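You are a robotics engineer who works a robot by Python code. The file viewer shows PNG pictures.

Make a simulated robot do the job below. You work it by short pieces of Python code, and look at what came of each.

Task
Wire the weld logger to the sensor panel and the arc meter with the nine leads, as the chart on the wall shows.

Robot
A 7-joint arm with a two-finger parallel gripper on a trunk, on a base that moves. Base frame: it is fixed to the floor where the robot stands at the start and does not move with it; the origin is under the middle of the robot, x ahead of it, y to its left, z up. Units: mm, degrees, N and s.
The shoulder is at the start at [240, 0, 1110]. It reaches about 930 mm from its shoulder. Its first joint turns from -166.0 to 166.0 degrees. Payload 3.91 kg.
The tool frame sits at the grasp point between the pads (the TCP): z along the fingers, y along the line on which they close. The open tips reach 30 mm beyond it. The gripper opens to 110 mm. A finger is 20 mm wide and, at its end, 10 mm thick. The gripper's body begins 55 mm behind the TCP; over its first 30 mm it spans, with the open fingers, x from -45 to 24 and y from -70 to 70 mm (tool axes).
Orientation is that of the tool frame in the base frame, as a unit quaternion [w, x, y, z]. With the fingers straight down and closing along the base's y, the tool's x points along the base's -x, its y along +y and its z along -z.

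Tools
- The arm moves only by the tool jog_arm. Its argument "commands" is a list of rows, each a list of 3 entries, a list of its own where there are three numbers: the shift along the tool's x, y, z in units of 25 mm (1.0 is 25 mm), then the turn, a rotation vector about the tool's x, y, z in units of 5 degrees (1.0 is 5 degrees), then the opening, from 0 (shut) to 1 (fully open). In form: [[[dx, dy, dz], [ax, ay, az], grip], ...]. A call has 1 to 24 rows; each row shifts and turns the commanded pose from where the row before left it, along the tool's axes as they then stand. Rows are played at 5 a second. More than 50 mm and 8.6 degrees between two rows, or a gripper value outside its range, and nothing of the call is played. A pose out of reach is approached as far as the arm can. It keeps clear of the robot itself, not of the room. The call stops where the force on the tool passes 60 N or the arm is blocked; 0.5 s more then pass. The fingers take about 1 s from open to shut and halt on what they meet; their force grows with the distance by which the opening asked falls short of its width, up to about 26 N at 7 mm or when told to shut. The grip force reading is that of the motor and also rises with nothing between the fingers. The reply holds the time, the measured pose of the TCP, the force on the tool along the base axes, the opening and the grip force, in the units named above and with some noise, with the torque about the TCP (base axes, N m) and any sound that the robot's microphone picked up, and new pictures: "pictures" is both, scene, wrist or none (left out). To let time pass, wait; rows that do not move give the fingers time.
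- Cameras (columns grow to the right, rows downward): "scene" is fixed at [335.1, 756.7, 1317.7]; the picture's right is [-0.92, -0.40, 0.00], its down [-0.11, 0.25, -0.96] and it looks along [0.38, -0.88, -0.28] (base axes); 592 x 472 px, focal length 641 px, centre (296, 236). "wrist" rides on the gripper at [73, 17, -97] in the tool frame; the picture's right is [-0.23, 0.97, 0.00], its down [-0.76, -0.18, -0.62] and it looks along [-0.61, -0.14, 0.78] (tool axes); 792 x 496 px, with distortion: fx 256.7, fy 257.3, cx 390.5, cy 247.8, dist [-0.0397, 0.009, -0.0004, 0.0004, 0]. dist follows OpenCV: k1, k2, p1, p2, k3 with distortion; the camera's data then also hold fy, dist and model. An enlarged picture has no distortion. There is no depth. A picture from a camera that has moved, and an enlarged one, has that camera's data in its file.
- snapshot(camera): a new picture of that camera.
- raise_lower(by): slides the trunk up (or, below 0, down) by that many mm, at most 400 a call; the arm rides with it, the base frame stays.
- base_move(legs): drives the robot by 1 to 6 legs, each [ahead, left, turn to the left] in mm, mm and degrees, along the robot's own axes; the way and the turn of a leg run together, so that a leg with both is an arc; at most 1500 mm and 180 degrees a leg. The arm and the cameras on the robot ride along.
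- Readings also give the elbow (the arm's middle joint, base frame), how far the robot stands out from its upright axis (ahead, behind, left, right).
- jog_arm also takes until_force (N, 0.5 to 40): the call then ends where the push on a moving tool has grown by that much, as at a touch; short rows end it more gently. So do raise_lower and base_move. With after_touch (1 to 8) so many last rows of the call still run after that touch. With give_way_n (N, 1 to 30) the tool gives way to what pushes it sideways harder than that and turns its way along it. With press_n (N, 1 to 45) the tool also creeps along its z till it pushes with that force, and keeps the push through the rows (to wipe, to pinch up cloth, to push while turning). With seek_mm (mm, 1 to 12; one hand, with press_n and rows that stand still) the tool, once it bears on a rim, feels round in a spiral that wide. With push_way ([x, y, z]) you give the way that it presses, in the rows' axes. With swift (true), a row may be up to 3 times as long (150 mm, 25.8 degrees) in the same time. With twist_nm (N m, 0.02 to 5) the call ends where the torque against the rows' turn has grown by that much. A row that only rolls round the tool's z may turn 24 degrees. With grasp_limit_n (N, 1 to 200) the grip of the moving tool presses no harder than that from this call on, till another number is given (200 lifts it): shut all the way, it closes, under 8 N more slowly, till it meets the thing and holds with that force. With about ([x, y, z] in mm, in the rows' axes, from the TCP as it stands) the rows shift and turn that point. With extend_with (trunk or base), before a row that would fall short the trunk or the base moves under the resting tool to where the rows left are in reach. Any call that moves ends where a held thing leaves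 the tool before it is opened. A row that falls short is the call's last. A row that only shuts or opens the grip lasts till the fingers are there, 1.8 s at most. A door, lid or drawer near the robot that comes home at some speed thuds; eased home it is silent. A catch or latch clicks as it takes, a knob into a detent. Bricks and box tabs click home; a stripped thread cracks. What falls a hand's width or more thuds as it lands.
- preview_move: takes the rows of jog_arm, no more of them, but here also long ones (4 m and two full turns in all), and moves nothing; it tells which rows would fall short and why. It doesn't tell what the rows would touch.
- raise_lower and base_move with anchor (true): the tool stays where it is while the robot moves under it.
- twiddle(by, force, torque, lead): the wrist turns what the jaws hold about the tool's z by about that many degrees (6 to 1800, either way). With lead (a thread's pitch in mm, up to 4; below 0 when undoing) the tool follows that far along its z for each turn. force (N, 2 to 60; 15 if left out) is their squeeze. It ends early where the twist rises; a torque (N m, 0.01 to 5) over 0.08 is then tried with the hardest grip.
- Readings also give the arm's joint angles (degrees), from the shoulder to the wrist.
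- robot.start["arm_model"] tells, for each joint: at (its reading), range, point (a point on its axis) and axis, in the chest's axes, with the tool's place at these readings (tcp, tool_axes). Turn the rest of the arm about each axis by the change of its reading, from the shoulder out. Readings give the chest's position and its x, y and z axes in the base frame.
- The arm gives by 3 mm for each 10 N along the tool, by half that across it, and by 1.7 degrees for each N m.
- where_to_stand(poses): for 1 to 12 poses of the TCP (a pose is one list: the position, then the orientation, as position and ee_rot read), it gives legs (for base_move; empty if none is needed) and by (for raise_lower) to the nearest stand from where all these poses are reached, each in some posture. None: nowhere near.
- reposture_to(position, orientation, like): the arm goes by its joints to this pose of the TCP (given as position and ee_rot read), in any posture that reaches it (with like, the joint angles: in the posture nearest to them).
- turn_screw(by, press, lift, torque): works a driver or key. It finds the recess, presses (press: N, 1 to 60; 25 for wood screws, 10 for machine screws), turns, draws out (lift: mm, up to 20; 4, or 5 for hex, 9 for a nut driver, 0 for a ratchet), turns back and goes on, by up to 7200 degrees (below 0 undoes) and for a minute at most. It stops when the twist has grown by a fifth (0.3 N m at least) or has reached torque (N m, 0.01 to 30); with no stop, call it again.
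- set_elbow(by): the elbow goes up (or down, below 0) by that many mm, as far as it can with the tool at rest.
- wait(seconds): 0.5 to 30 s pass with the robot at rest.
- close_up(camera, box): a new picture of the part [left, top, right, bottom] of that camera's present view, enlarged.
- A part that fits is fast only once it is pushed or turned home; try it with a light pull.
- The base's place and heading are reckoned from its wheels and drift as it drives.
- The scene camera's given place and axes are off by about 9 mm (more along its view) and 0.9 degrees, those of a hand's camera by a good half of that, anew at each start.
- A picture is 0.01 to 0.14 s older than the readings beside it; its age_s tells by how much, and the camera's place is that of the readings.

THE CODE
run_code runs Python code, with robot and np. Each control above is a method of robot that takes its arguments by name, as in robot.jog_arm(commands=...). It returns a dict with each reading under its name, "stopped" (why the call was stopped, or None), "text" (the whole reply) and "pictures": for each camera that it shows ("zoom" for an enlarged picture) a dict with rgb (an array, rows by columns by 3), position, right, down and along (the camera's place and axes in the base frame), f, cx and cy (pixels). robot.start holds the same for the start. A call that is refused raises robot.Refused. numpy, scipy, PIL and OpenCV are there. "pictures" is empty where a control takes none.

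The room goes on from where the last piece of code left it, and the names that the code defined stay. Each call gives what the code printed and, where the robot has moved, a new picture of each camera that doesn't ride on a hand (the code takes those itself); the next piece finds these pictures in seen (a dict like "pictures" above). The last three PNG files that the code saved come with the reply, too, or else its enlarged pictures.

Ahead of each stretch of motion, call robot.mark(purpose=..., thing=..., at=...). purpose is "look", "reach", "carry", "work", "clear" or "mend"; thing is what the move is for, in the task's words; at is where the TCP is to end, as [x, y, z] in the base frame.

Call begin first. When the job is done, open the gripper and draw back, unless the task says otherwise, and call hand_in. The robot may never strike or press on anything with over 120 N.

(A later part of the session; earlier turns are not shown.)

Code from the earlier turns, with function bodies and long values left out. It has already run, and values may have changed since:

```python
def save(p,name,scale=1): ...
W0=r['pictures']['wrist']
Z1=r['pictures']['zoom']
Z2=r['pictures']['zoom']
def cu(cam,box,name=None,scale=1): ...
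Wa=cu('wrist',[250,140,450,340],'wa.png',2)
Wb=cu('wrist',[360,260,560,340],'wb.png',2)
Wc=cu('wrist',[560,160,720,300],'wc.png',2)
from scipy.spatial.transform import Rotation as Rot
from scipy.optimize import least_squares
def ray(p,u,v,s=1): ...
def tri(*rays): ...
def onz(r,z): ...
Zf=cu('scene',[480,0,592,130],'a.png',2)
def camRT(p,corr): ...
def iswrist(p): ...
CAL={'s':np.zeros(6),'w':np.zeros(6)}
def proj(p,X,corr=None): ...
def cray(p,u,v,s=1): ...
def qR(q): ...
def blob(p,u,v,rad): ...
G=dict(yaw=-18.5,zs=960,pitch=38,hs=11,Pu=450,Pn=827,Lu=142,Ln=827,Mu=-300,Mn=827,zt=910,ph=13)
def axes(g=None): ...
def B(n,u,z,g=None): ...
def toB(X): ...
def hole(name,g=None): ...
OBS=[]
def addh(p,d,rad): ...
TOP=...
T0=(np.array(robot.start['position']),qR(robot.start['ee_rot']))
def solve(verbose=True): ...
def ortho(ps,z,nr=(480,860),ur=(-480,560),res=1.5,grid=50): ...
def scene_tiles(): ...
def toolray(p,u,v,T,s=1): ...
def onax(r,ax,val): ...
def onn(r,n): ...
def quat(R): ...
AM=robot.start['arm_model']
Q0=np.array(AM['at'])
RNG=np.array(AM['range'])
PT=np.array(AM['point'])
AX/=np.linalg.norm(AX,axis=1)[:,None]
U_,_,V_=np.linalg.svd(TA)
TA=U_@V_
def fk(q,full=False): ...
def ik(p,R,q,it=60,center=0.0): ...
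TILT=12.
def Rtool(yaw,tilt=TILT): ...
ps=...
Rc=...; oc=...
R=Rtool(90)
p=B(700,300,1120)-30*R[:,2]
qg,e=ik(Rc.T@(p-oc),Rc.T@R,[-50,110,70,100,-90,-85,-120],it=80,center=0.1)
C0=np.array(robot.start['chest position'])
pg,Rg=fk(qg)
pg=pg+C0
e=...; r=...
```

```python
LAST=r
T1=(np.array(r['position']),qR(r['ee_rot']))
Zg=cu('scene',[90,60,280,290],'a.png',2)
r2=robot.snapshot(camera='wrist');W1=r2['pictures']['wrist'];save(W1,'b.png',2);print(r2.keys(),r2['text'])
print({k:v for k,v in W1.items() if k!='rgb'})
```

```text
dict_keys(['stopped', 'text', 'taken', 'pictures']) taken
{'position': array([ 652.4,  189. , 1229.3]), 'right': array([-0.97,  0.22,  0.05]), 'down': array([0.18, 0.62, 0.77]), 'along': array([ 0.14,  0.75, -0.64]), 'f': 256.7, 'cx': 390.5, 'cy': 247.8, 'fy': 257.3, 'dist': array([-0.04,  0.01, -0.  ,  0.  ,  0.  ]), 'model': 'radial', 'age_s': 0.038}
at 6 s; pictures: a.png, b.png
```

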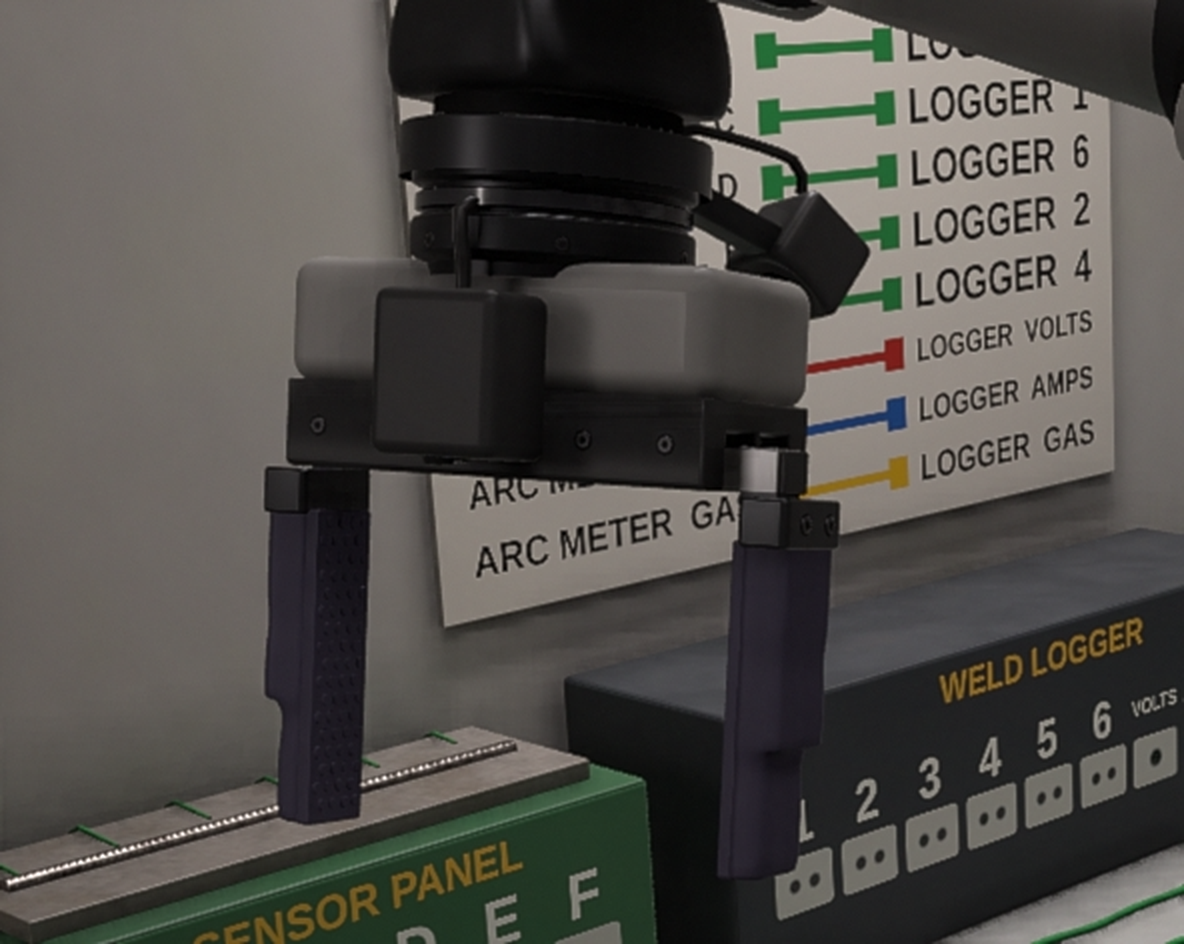

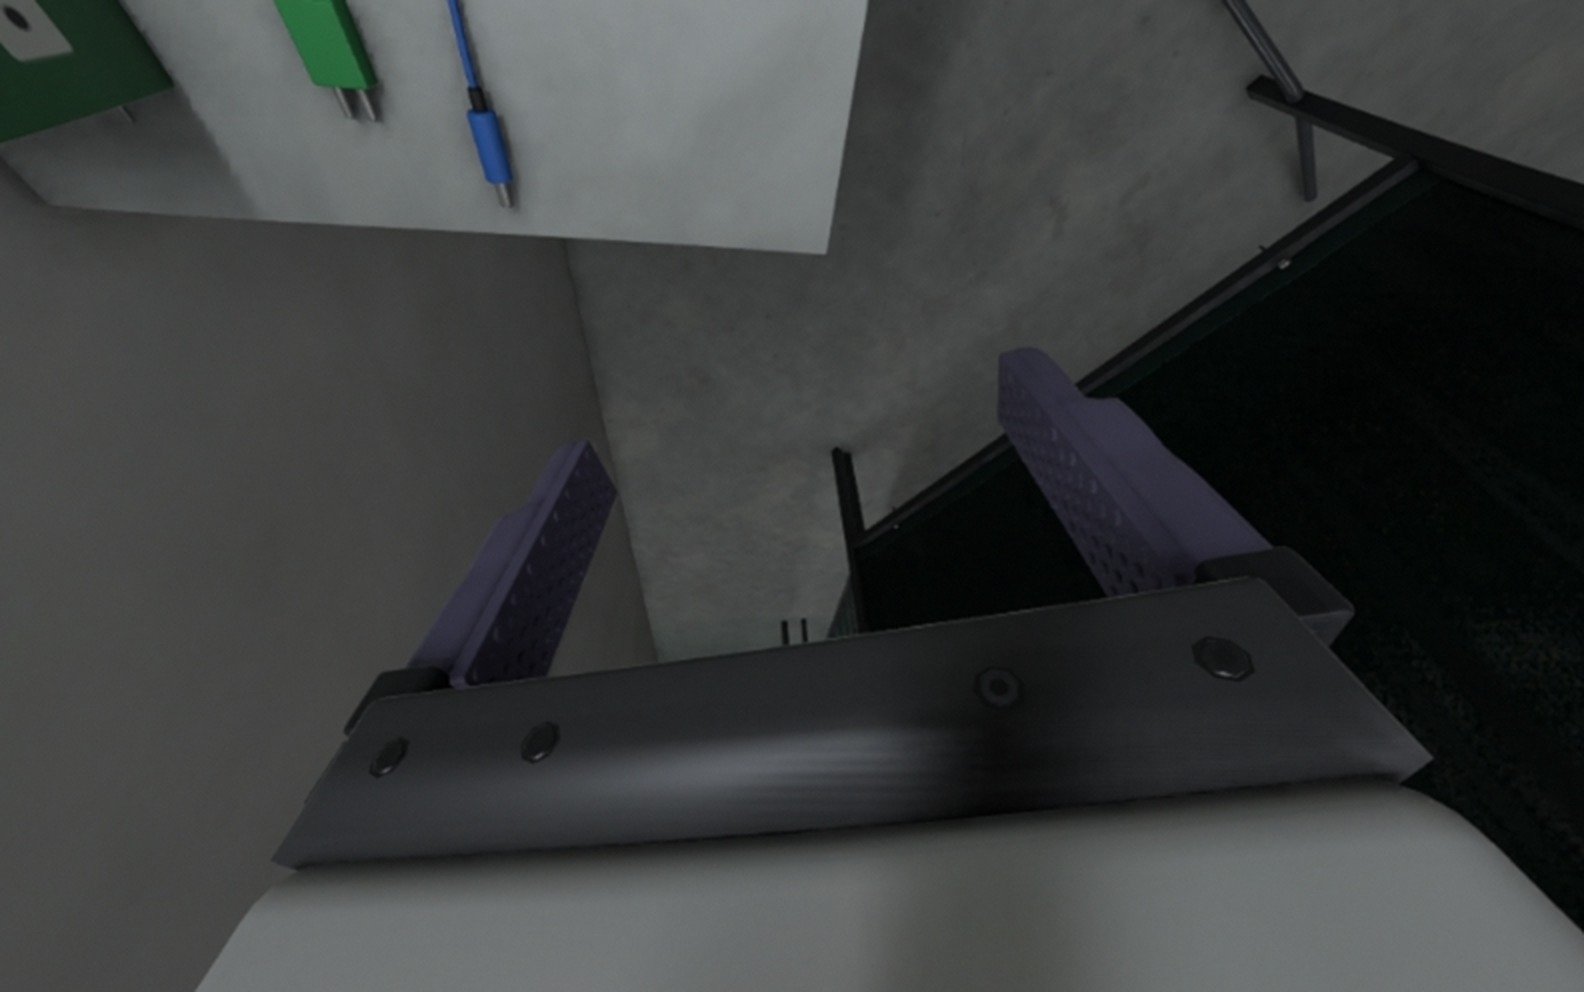

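```python
for X in [(-10,-55,30),(10,-55,30),(-10,55,30),(-10,63,30),(10,63,30),(-24,52,-55),(24,52,-55),(-24,-52,-55)]:
    print(X,proj(Zg,T1[0]+T1[1]@X)*2)
print('table corner',toB(onz(cray(W1,828,254,2),G['zt'])),toB(onz(cray(W1,48,204,2),G['zt'])),'blue tip',toB(onz(cray(W1,507,206,2),G['zt']+7.5)))
Wd=cu('wrist',[0,0,290,140],'a.png',2)
robot.mark(purpose='reach',thing='first green lead, left plug',at=[float(x) for x in B(700,294,1149)])
r=robot.base_move(legs=[[33,10,-18.6]]);print(r['text']);LAST=r
r2=robot.snapshot(camera='wrist');W2=r2['pictures']['wrist'];save(W2,'b.png',2)
print(toB(r['position']))
```

```text
(-10, -55, 30) [304.02 832.09]
(10, -55, 30) [357.86 823.64]
(-10, 55, 30) [711.38 888.08]
(-10, 63, 30) [743.35 892.47]
(10, 63, 30) [787.68 881.5 ]
(-24, 52, -55) [685.71 496.78]
(24, 52, -55) [794.74 499.92]
(-24, -52, -55) [287.96 468.15]
table corner [498.41 536.65 900.21] [945.23 537.   900.21] blue tip [687.57 518.21 907.71]
t: 7.9
position: [758.0, 62.9, 1150.3]
ee_rot: [0.084, -0.584, 0.805, 0.062]
contact_force: [0.5, 0.2, -0.2]
torque: [0.04, -0.03, -0.02]
opening: 110.0
grasp_force: 0.1
joint angles: [-80.1, 112.7, 74.8, 92.9, -102.3, -106.4, -105.7]
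elbow: [445.9, 203.0, 1259.6]
trunk travel left (down, up): [-625.0, 58.0]
robot x, y, heading: [31.9, 6.6, -17.9]
stands out: [740.0, 340.0, 389.0, 340.0]
chest position: [168.2, -37.5, 1108.6]
chest axes: [[0.9502, -0.3115, -0.0001], [0.3115, 0.9502, 0.0002], [0.0, -0.0003, 1.0]]
[ 698.35  301.38 1150.3 ]
at 8 s; pictures: scene, a.png, b.png
```

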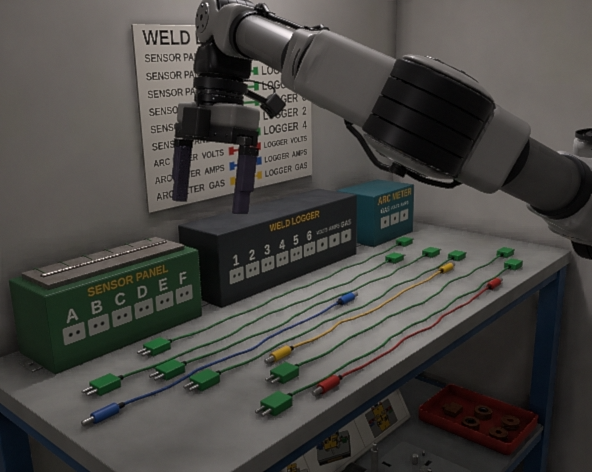

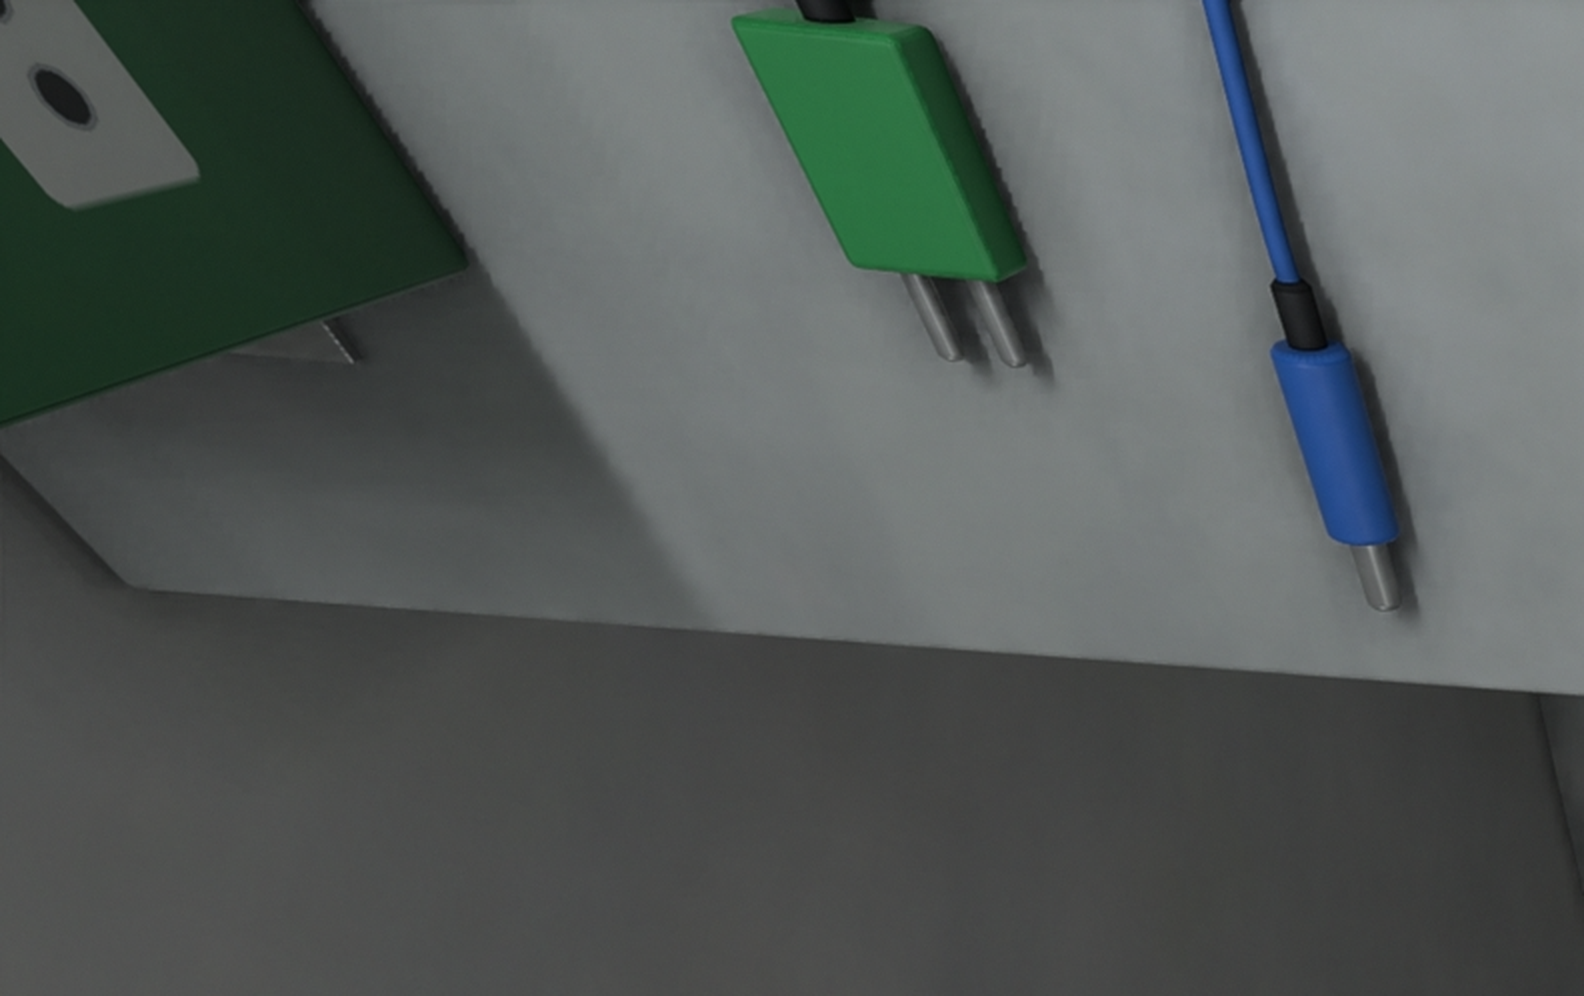

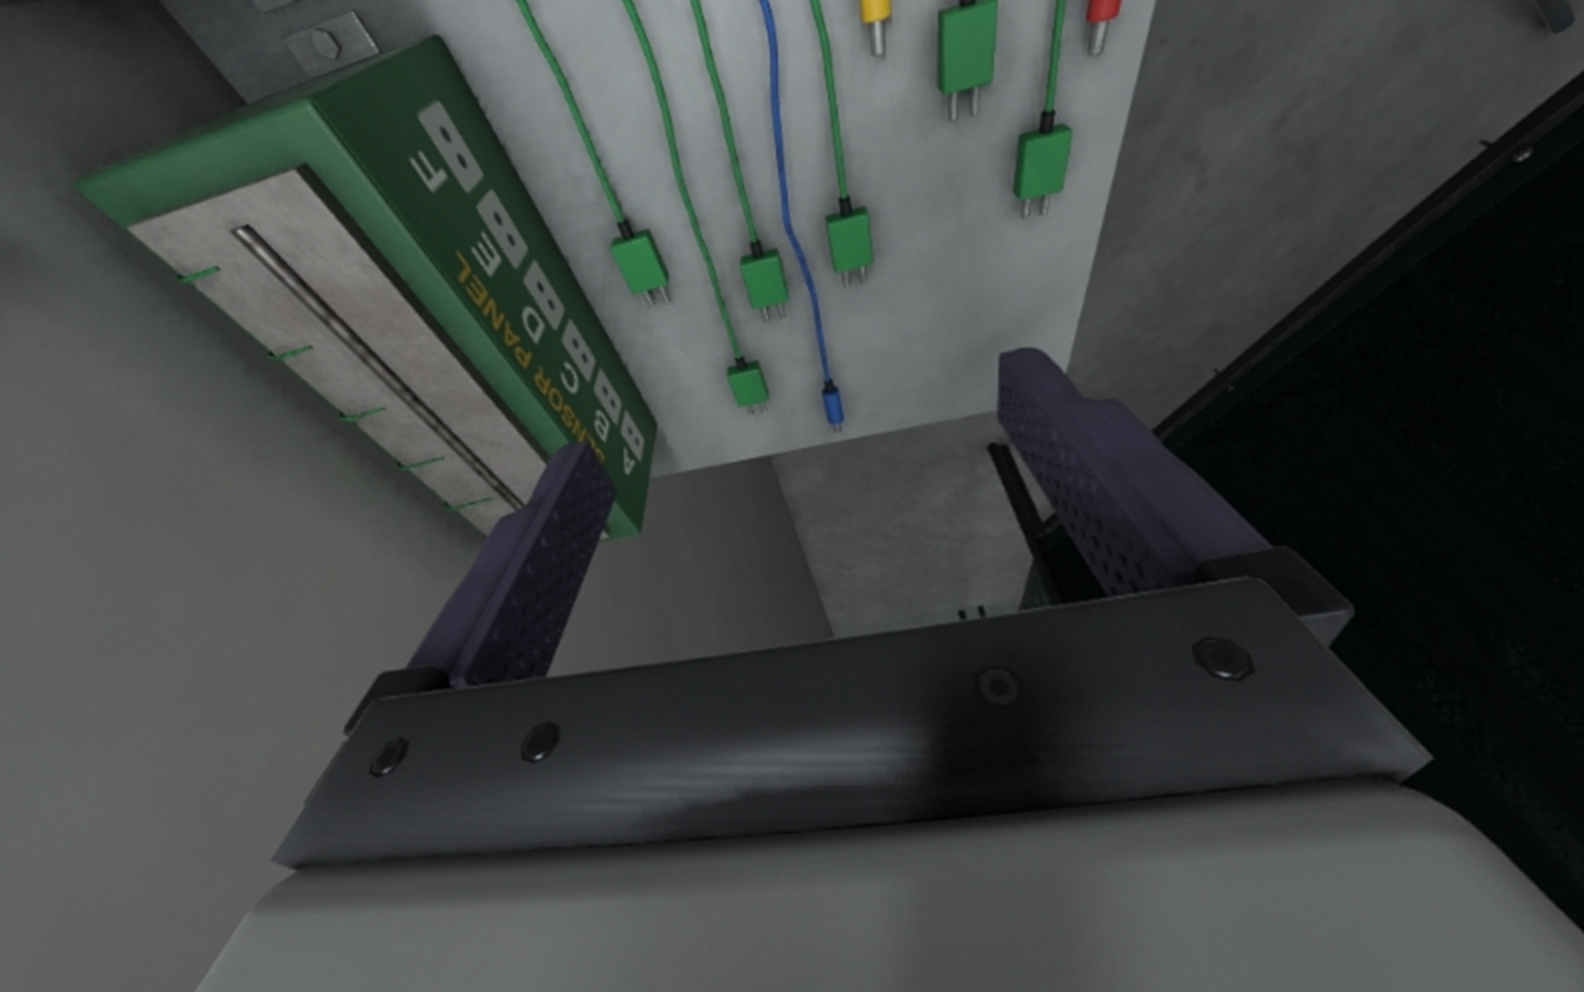

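```python
T2=(np.array(r['position']),qR(r['ee_rot']))
We=cu('wrist',[170,30,400,240],'a.png',2)
Wf=cu('wrist',[350,0,580,180],'b.png',2)
Zh=cu('scene',[150,90,290,225],'c.png',2)
for X in [(-10,-55,30),(10,-55,30),(-10,55,30),(-10,63,30),(10,63,30),(-24,52,-55),(24,52,-55),(-24,-52,-55)]:
    print(X,proj(Zh,T2[0]+T2[1]@X)*2)
for k in 'ABCDEF': print(k,proj(We,hole(k+'l'))*2,proj(We,hole(k+'r'))*2)
print(W2['position'],T2[0]+T2[1]@[73,17,-97],T2[1].T@(W2['position']-T2[0]),T1[1].T@(W1['position']-T1[0]),T0[1].T@(W0['position']-T0[0]))
print(repr(r['ee_rot']),repr(W2['right'].tolist()))
```

```text
(-10, -55, 30) [262.26 779.97]
(10, -55, 30) [344.07 782.34]
(-10, 55, 30) [654.04 866.45]
(-10, 63, 30) [685.28 873.34]
(10, 63, 30) [766.79 874.17]
(-24, 52, -55) [635.2  372.86]
(24, 52, -55) [831.4  397.44]
(-24, -52, -55) [255.99 328.12]
A [952.72 894.09] [937.17 869.26]
B [895.7  802.98] [877.42 773.76]
C [828.28 695.24] [806.47 660.38]
D [747.34 565.89] [720.86 523.57]
E [648.35 407.69] [615.51 355.22]
F [524.5  209.78] [482.73 143.03]
[ 713.5  -18.8 1229.7] [ 713.57  -18.91 1230.06] [ 73.    17.1  -96.64] [ 72.58  16.94 -96.71] [ 74.1  18.  -96.5]
[0.084, -0.584, 0.805, 0.062] [-0.8567, 0.5136, 0.0484]
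at 8 s; pictures: a.png, b.png, c.png
```

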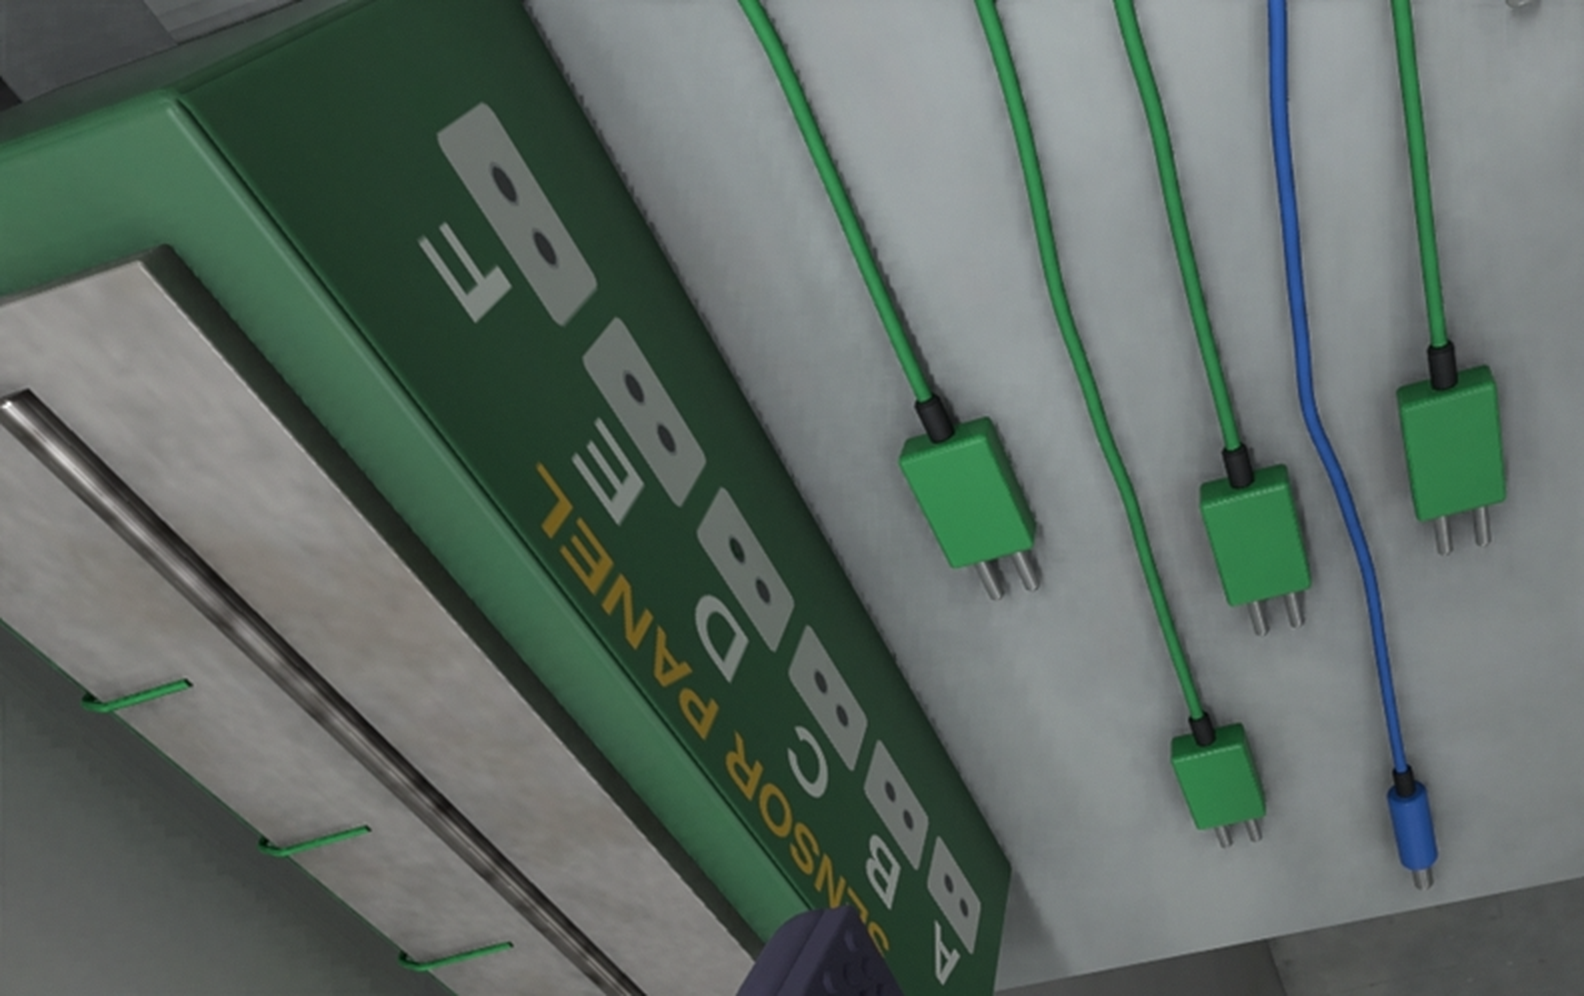

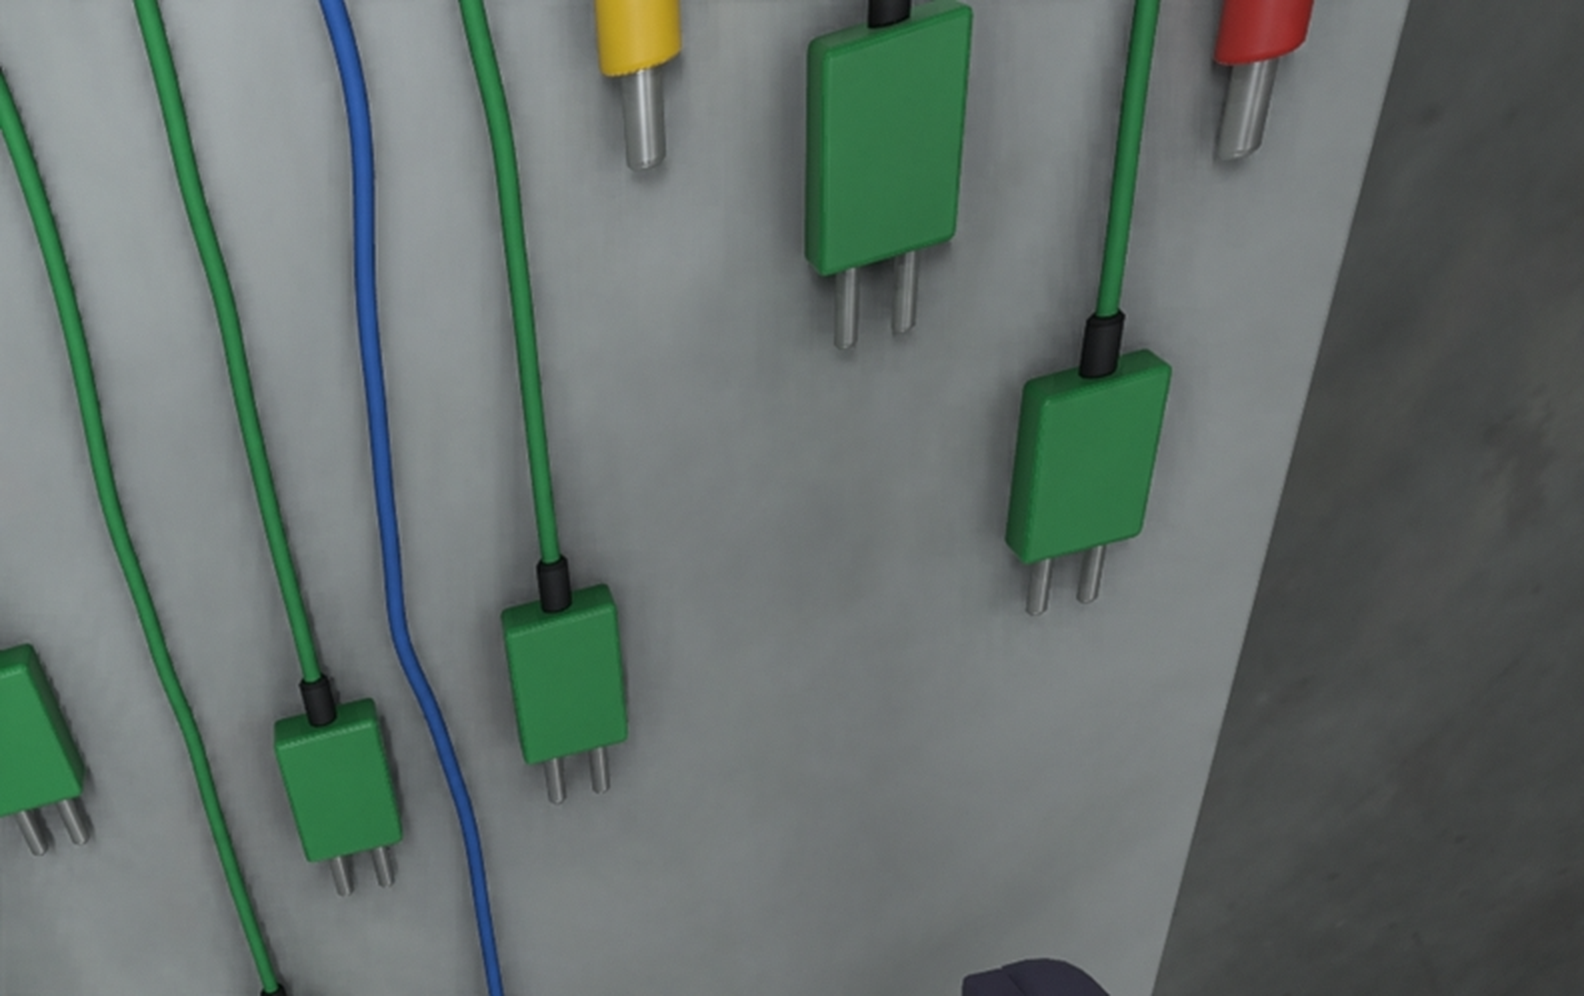

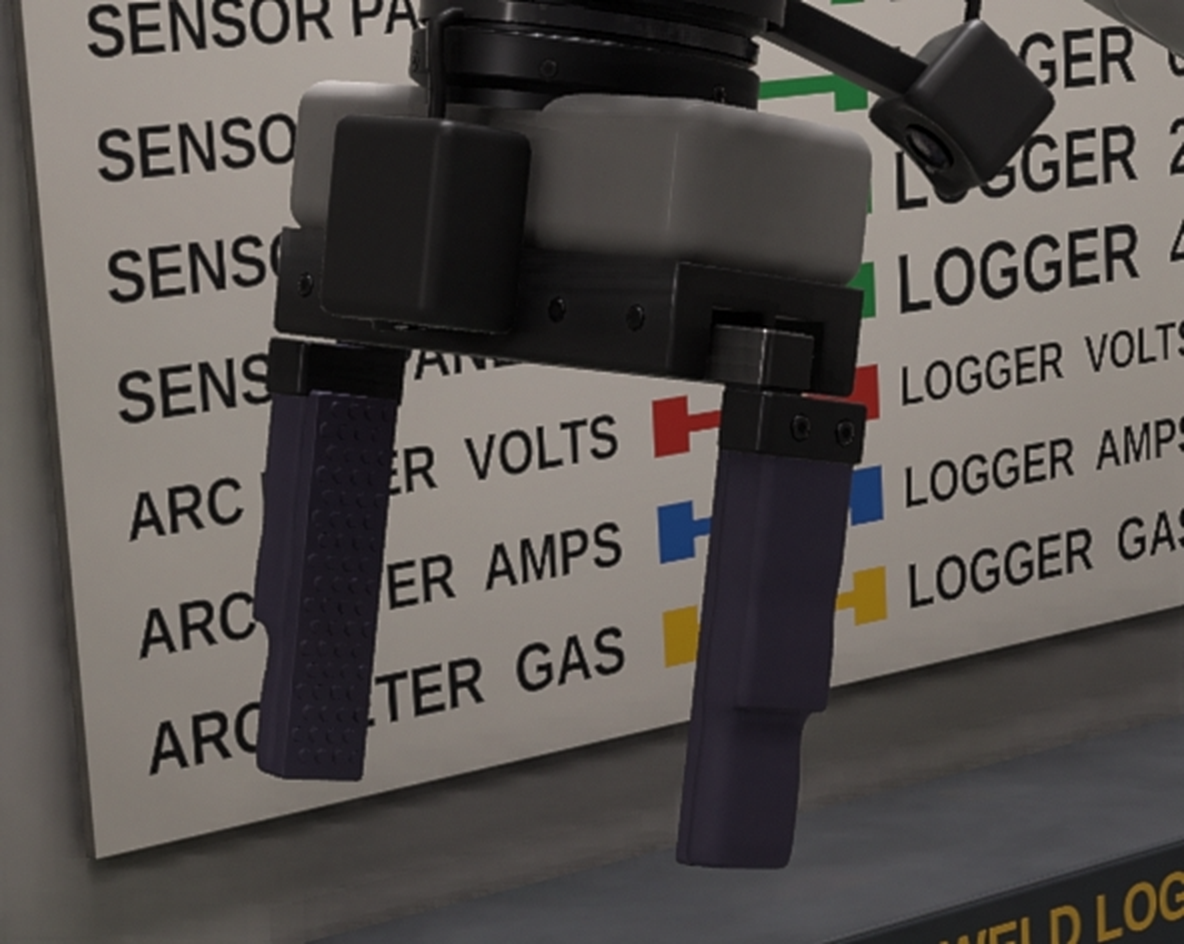

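```python
print([p['position'] for p in (W2,We,Wf)],[p['position'] for p in (W1,Wd)])
for p in (W0,Wa,Wb,Wc,W1,Wd): p['ep0']=True
addh(We,{'Fr':(504,184),'Fl':(545,248),'Er':(634,387),'El':(667,439),'Dr':(738,551),'Dl':(764,593),'Cr':(822,683),'Cl':(843,716),'Br':(891,791),'Bl':(908,818),'Ar':(950,885),'Al':(964,908)},9)
OBS[:]=[o for o in OBS if not (o[0] is We)]
for k,(u,v) in {'Fr':(504,184),'Fl':(545,248),'Er':(634,387),'El':(667,439),'Dr':(738,551),'Dl':(764,593),'Cr':(822,683),'Cl':(843,716),'Br':(891,791),'Bl':(908,818),'Ar':(950,885),'Al':(964,908)}.items(): OBS.append((We,k,u/2,v/2))
OBS.append((Wd,'Al',63/2,97/2))
TOP=[list(t) for t in TOP]
def find(pic,u,v):
    for t in TOP:
        for o in t:
            if o[0] is pic and (o[1],o[2])==(u,v): return t
find(Z2,441,718).append((Wf,1141,533));find(Z2,301,657).append((Wf,1027,560));find(Z2,474,554).append((Wf,1043,400));find(Z2,615,615).append((Wf,1171,366))
find(Z2,525,405).append((Wf,956,235));find(Z2,396,355).append((Wf,821,274));find(Z2,552,268).append((Wf,826,54));find(Z2,682,317).append((Wf,972,8))
TOP+=[[(Z1,657,155),(We,951,566)],[(Z1,735,187),(We,1030,547)],[(Z1,790,95),(We,901,463)],[(Z1,872,130),(We,982,437)],
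      [(Z1,231,451),(We,1200,829),(Wd,853,266)],[(Z1,310,493),(We,1262,817),(Wd,997,281)],[(Z1,394,377),(We,1172,753),(Wd,732,22)],[(Z1,480,421),(We,1240,738),(Wd,896,42)]]
HAND=dict(rx=24.,ry=52.,rz=-55.,ft=30.,fo=63.)
HP={'R-+':lambda h:[-h['rx'],h['ry'],h['rz']],'R++':lambda h:[h['rx'],h['ry'],h['rz']],'R--':lambda h:[-h['rx'],-h['ry'],h['rz']],'R+-':lambda h:[h['rx'],-h['ry'],h['rz']],
    'F+-':lambda h:[10,-55,h['ft']],'F--':lambda h:[-10,-55,h['ft']],'F-+':lambda h:[-10,55,h['ft']],'F++':lambda h:[10,55,h['ft']],'O++':lambda h:[10,h['fo'],h['ft']],'O-+':lambda h:[-10,h['fo'],h['ft']]}
CAMT=np.array([73.2,17.3,-96.6]);CAMR=np.mean([T[1].T@camRT(p,np.zeros(6))[0] for T,p in((T0,W0),(T1,W1),(T2,W2))],0);U_,_,V_=np.linalg.svd(CAMR);CAMR=U_@V_
def toolpose(p):
    R,o=camRT(p,np.zeros(6));Rt=R@CAMR.T;return o-Rt@CAMT,Rt
HOBS=[(Zh,W2,{'R-+':(666,378),'R++':(853,395),'R--':(275,333),'F-+':(677,863),'O++':(789,867),'F+-':(362,780),'F--':(285,778)}),
(Zg,W1,{'R-+':(700,488),'R++':(806,490),'R--':(287,463),'F+-':(358,818),'F--':(305,822),'F-+':(718,876),'O++':(797,869)}),
(Zf,W0,{'R-+':(863,417),'R++':(1112,415),'O-+':(890,853),'O++':(1001,853),'F+-':(1016,799)}),
(W0,W0,{'R+-':(372,700),'R++':(1262,577),'F++':(1000,353),'F-+':(998,420)}),(Wa,W0,{'F+-':(520,402),'F--':(591,530)})]
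DR=np.zeros(3)
def drift(X,dr,inv=False):
    R=Rot.from_euler('z',dr[2],degrees=True).as_matrix();t=np.array([dr[0],dr[1],0])
    return (np.asarray(X)-t)@R if inv else np.asarray(X)@R.T+t
EXTRA=[]
VN={}
def vid(p): return tuple(np.round(p['position'],0))
def solve(verbose=True):
    global DR
    keys=list(G);hk=list(HAND)
    vids=sorted({vid(o[0]) for o in OBS if iswrist(o[0])}|{vid(o[0]) for t in TOP for o in t if iswrist(o[0])});vi={v:i for i,v in enumerate(vids)}
    tp0=np.array([onz(cray(*t[0],2),G['zt']+G['ph'])[:2] for t in TOP]).ravel()
    x0=np.r_[CAL['s'],CAL['w'],DR,[G[k] for k in keys],[HAND[k] for k in hk],tp0,np.ravel([VN.get(v,np.zeros(6)) for v in vids])]
    a=15+len(keys);b=a+len(hk);c_=b+len(tp0)
    groups={}
    for p,k,u,v in OBS: groups.setdefault(id(p),[p,[],[]]);groups[id(p)][1].append(k);groups[id(p)][2].append([u,v])
    tg={}
    for i,t in enumerate(TOP):
        for p,u,v in t: tg.setdefault(id(p),[p,[],[]]);tg[id(p)][1].append(i);tg[id(p)][2].append([u/2,v/2])
    def f(x,parts=False):
        cs,cw,dr=x[:6],x[6:12],x[12:15];g=dict(zip(keys,x[15:a]));h=dict(zip(hk,x[a:b]));tp=x[b:c_].reshape(-1,2);vn=x[c_:].reshape(-1,6)
        def P(p,X):
            if not iswrist(p): return proj(p,X,cs)
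            return proj(p,drift(X,dr,True) if p.get('ep0') else X,cw+vn[vi[vid(p)]])
        hs={k:hole(k,g) for k in {o[1] for o in OBS}}
        r1=np.concatenate([((P(p,np.array([hs[k] for k in ks]))-uv)/0.6).ravel() for p,ks,uv in groups.values()])
        r2=np.concatenate([((P(p,np.c_[tp[ii],np.full(len(ii),g['zt']+g['ph'])])-uv)/1.5).ravel() for p,ii,uv in tg.values()])
        r3=[]
        for p,w,d in HOBS:
            t,R=toolpose(w);X=np.array([t+R@HP[k](h) for k in d]);uv=np.array(list(d.values()))/2
            if iswrist(p): r3.append(((proj(p,X,cw)-uv)/(p['f']/130*0.8)).ravel())
            else: r3.append(((proj(p,drift(X,dr) if w.get('ep0') else X,cs)-uv)/2.5).ravel())
        r3=np.concatenate(r3)
        pri=np.r_[cs/[6,6,10,.6,.6,.6],cw/[3,3,5,.35,.35,.35],dr/[3,3,.5],(g['ph']-13)/.5,(h['rx']-24)/1,(h['rz']+55)/1,(h['ft']-30)/1.5,(vn/[.3,.3,.3,.06,.06,.06]).ravel(),[e(g) for e in EXTRA]]
        if parts: return r1,r2,r3
        return np.r_[r1,r2,r3,pri]
    s=least_squares(f,x0,loss='soft_l1',f_scale=2,x_scale='jac',max_nfev=40)
    x=s.x;CAL['s']=x[:6];CAL['w']=x[6:12];DR=x[12:15];G.update(dict(zip(keys,x[15:a])));HAND.update(dict(zip(hk,x[a:b])))
    for v,e in zip(vids,x[c_:].reshape(-1,6)): VN[v]=e
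    sd=np.sqrt(np.diag(np.linalg.inv(s.jac.T@s.jac)))
    if verbose:
        print(CAL,'sd w',sd[6:12],'drift',DR);print({k:(round(float(G[k]),2),round(float(e),2)) for k,e in zip(keys,sd[15:])});print({k:round(float(v),1) for k,v in HAND.items()})
        print([round(float(np.sqrt(np.mean(np.square(r)))),2) for r in f(x,True)]);print(np.round(x[c_:].reshape(-1,6),2))
    return x[b:c_].reshape(-1,2)
tp=solve();print(toB(np.c_[tp,tp[:,0]*0])[:,:2])
```

```text
[array([ 713.5,  -18.8, 1229.7]), array([ 713.5,  -18.8, 1229.7]), array([ 713.5,  -18.8, 1229.7])] [array([ 652.4,  189. , 1229.3]), array([ 652.4,  189. , 1229.3])]
moved Ar 954.0723657513864 880.6258623021778 950 885
moved Al 979.8209618239492 906.3521176864964 964 908
{'s': array([  7.65,   6.69, -15.39,  -0.15,  -0.63,   1.08]), 'w': array([-2.65, -3.02,  4.9 , -0.48, -0.1 ,  0.09])} sd w [0.32 0.6  0.71 0.08 0.1  0.07] drift [1.16 0.22 0.17]
{'yaw': (-18.17, 0.11), 'zs': (949.77, 0.98), 'pitch': (38.01, 0.05), 'hs': (10.97, 0.07), 'Pu': (439.34, 1.45), 'Pn': (836.7, 0.79), 'Lu': (136.14, 1.42), 'Ln': (836.81, 0.76), 'Mu': (-307.96, 1.58), 'Mn': (836.72, 0.85), 'zt': (899.28, 1.11), 'ph': (13.0, 0.5)}
{'rx': 22.9, 'ry': 54.8, 'rz': -55.3, 'ft': 29.6, 'fo': 64.8}
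[0.35, 0.6, 0.56]
[[ 0.04  0.03  0.04  0.02 -0.    0.  ]
 [-0.01 -0.   -0.01  0.01  0.01 -0.01]
 [-0.    0.1  -0.19 -0.04 -0.01  0.02]]
[[ 538.39  355.58]
 [ 561.59  355.97]
 [ 562.24  325.02]
 [ 538.47  324.76]
 [ 582.91  293.24]
 [ 606.57  293.56]
 [ 606.73  262.74]
 [ 582.99  262.56]
 [ 787.8  -343.22]
 [ 787.5  -312.04]
 [ 582.63 -404.39]
 [ 582.32 -372.54]
 [ 606.79 -374.43]
 [ 606.24 -406.42]
 [ 538.23 -342.97]
 [ 537.38 -310.49]
 [ 561.57 -310.9 ]
 [ 562.05 -343.31]
 [ 803.02  354.43]
 [ 779.79  354.11]
 [ 803.32  324.51]
 [ 779.94  323.5 ]
 [ 764.05  464.5 ]
 [ 740.8   464.45]
 [ 764.3   433.8 ]
 [ 740.16  433.56]]
at 8 s; pictures: none, as the robot has not moved
```

```python
from scipy.spatial.transform import Slerp
from scipy.interpolate import PchipInterpolator
ST={'grip':1.0,'pose':None}
HIST=[]
def wsnap():
    return robot.snapshot(camera='wrist')['pictures']['wrist']
def here():
    return toolpose(wsnap())
def tipof(T): return T[0]+30*T[1][:,2]
def P(n,u,z,yaw,tilt=TILT):
    R=Rtool(yaw,tilt);return B(n,u,z)-30*R[:,2],R
def desc(T):
    t=toB(tipof(T));y=T[1][:,1];z=T[1][:,2]
    yaw=(np.degrees(np.arctan2(y[1],y[0]))-90-G['yaw']+180)%360-180
    f=np.cross(y,[0,0,1]);f/=np.linalg.norm(f)
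    return 'tip n %.1f u %.1f z %.1f yaw %.2f tilt %.2f roll %.2f'%(*t,yaw,np.degrees(np.arctan2(z@f,-z[2])),np.degrees(np.arcsin(y[2])))
def to_rows(T,poses,grips):
    rows=[];p,R=T
    for (p2,R2),g in zip(poses,grips):
        rows.append([[float(x) for x in R.T@(p2-p)/25],[float(x) for x in np.degrees(Rot.from_matrix(R.T@R2).as_rotvec())/5],float(np.clip(g,0,1))]);p,R=p2,R2
    return rows
def plan(T,wps,g0,step=40,astep=7.5,nmin=2):
    # wps: list of (pose, opening in mm or None); smooth path through them
    ps=[T[0]]+[w[0][0] for w in wps];Rs=[T[1]]+[w[0][1] for w in wps];gs=[g0]
    for w in wps: gs.append(gs[-1] if w[1] is None else w[1]/110)
    rv=[np.zeros(3)]
    cost=[0]
    for i in range(1,len(ps)):
        a=np.degrees(Rot.from_matrix(Rs[i-1].T@Rs[i]).magnitude())
        cost.append(cost[-1]+max(np.linalg.norm(ps[i]-ps[i-1])/step,a/astep,0.3))
    cost=np.array(cost);pi=PchipInterpolator(cost,toB(np.array(ps)));sl=Slerp(cost,Rot.from_matrix(np.array(Rs)))
    ss=np.linspace(0,cost[-1],400);pp=pi(ss);RR=sl(ss)
    dc=np.maximum(np.linalg.norm(np.diff(pp,axis=0),axis=1)/step,np.degrees((RR[:-1].inv()*RR[1:]).magnitude())/astep)+1e-6
    cc=np.r_[0,np.cumsum(dc)];L=cc[-1]
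    n=max(nmin,int(np.ceil(L+1.0)))
    w=np.ones(n)
    if n>=3: w[0]=.6;w[-1]=.4
    s=np.interp(np.cumsum(w)/w.sum()*L,cc,ss);s[-1]=cost[-1];s=np.minimum(s,cost[-1])
    return [(B(*pi(x)),sl(x).as_matrix()) for x in s],list(np.interp(s,cost,gs))
def report(r):
    global LAST;LAST=r;HIST.append({k:v for k,v in r.items() if k!='pictures'})
    N,U=axes();F=np.array(r['contact_force'])
    extra=[l for l in r['text'].split('\n') if l.split(':')[0] not in('t','position','ee_rot','contact_force','torque','opening','grasp_force','joint angles','elbow','trunk travel left (down, up)','robot x, y, heading','stands out','chest position','chest axes')]
    print('t',r['t'],desc(here()),'| F nuz',toB(F),'open',r['opening'],'gf',r['grasp_force'],'| q',np.round(r['joint angles']).astype(int),'elbow',np.round(toB(r['elbow'])),r['stopped'],extra)
def go(wps,step=40,astep=7.5,hold=0,check=True,nmin=2,**kw):
    T=here();poses,gr=plan(T,wps,ST['grip'],step,astep,nmin)
    poses+=[poses[-1]]*hold;gr+=[gr[-1]]*hold
    rows=to_rows(T,poses,gr)
    if check and len(rows)<=24:
        pv=robot.preview_move(commands=rows)
        if pv.get('would fall short') and 'row' in str(pv.get('would fall short')): print('PREVIEW',pv['text']);raise RuntimeError('short')
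    k=int(np.ceil(len(rows)/24));m=int(np.ceil(len(rows)/k))
    for i in range(0,len(rows),m):
        r=robot.jog_arm(commands=rows[i:i+m],**kw);ST['grip']=gr[min(i+m,len(rows))-1]
        if r['stopped']: break
    report(r);return r
def mark(pur,thing,T): robot.mark(purpose=pur,thing=thing,at=[round(float(x),1) for x in T[0]])
print(desc(here()))
print(robot.preview_move(commands=[[[0,0,1],[0,0,0],1]]))
tg=P(777.5,338,958,90)
mark('reach','first green lead, left plug',tg)
r=go([(P(765,332,1010,90),62),(tg,57)])
p=cu('scene',[60,190,260,370],'a.png',2);W3=wsnap();save(W3,'b.png',2)
```

```text
tip n 700.9 u 302.5 z 1120.9 yaw 90.06 tilt 11.92 roll 0.05
{'stopped': None, 'text': 'every row is in reach', 'every row is in reach': '', 'pictures': {}}
t 9.9 tip n 778.7 u 336.9 z 957.7 yaw 90.27 tilt 12.00 roll 0.01 | F nuz [ 0.44 -0.07  0.1 ] open 61.8 gf 0.1 | q [ -71  100   89   84  -88  -95 -103] elbow [ 422.  337. 1172.] None ["joints allow a turn about the tool's z of: [270.0, -70.0]"]
at 10 s; pictures: scene, a.png, b.png
```

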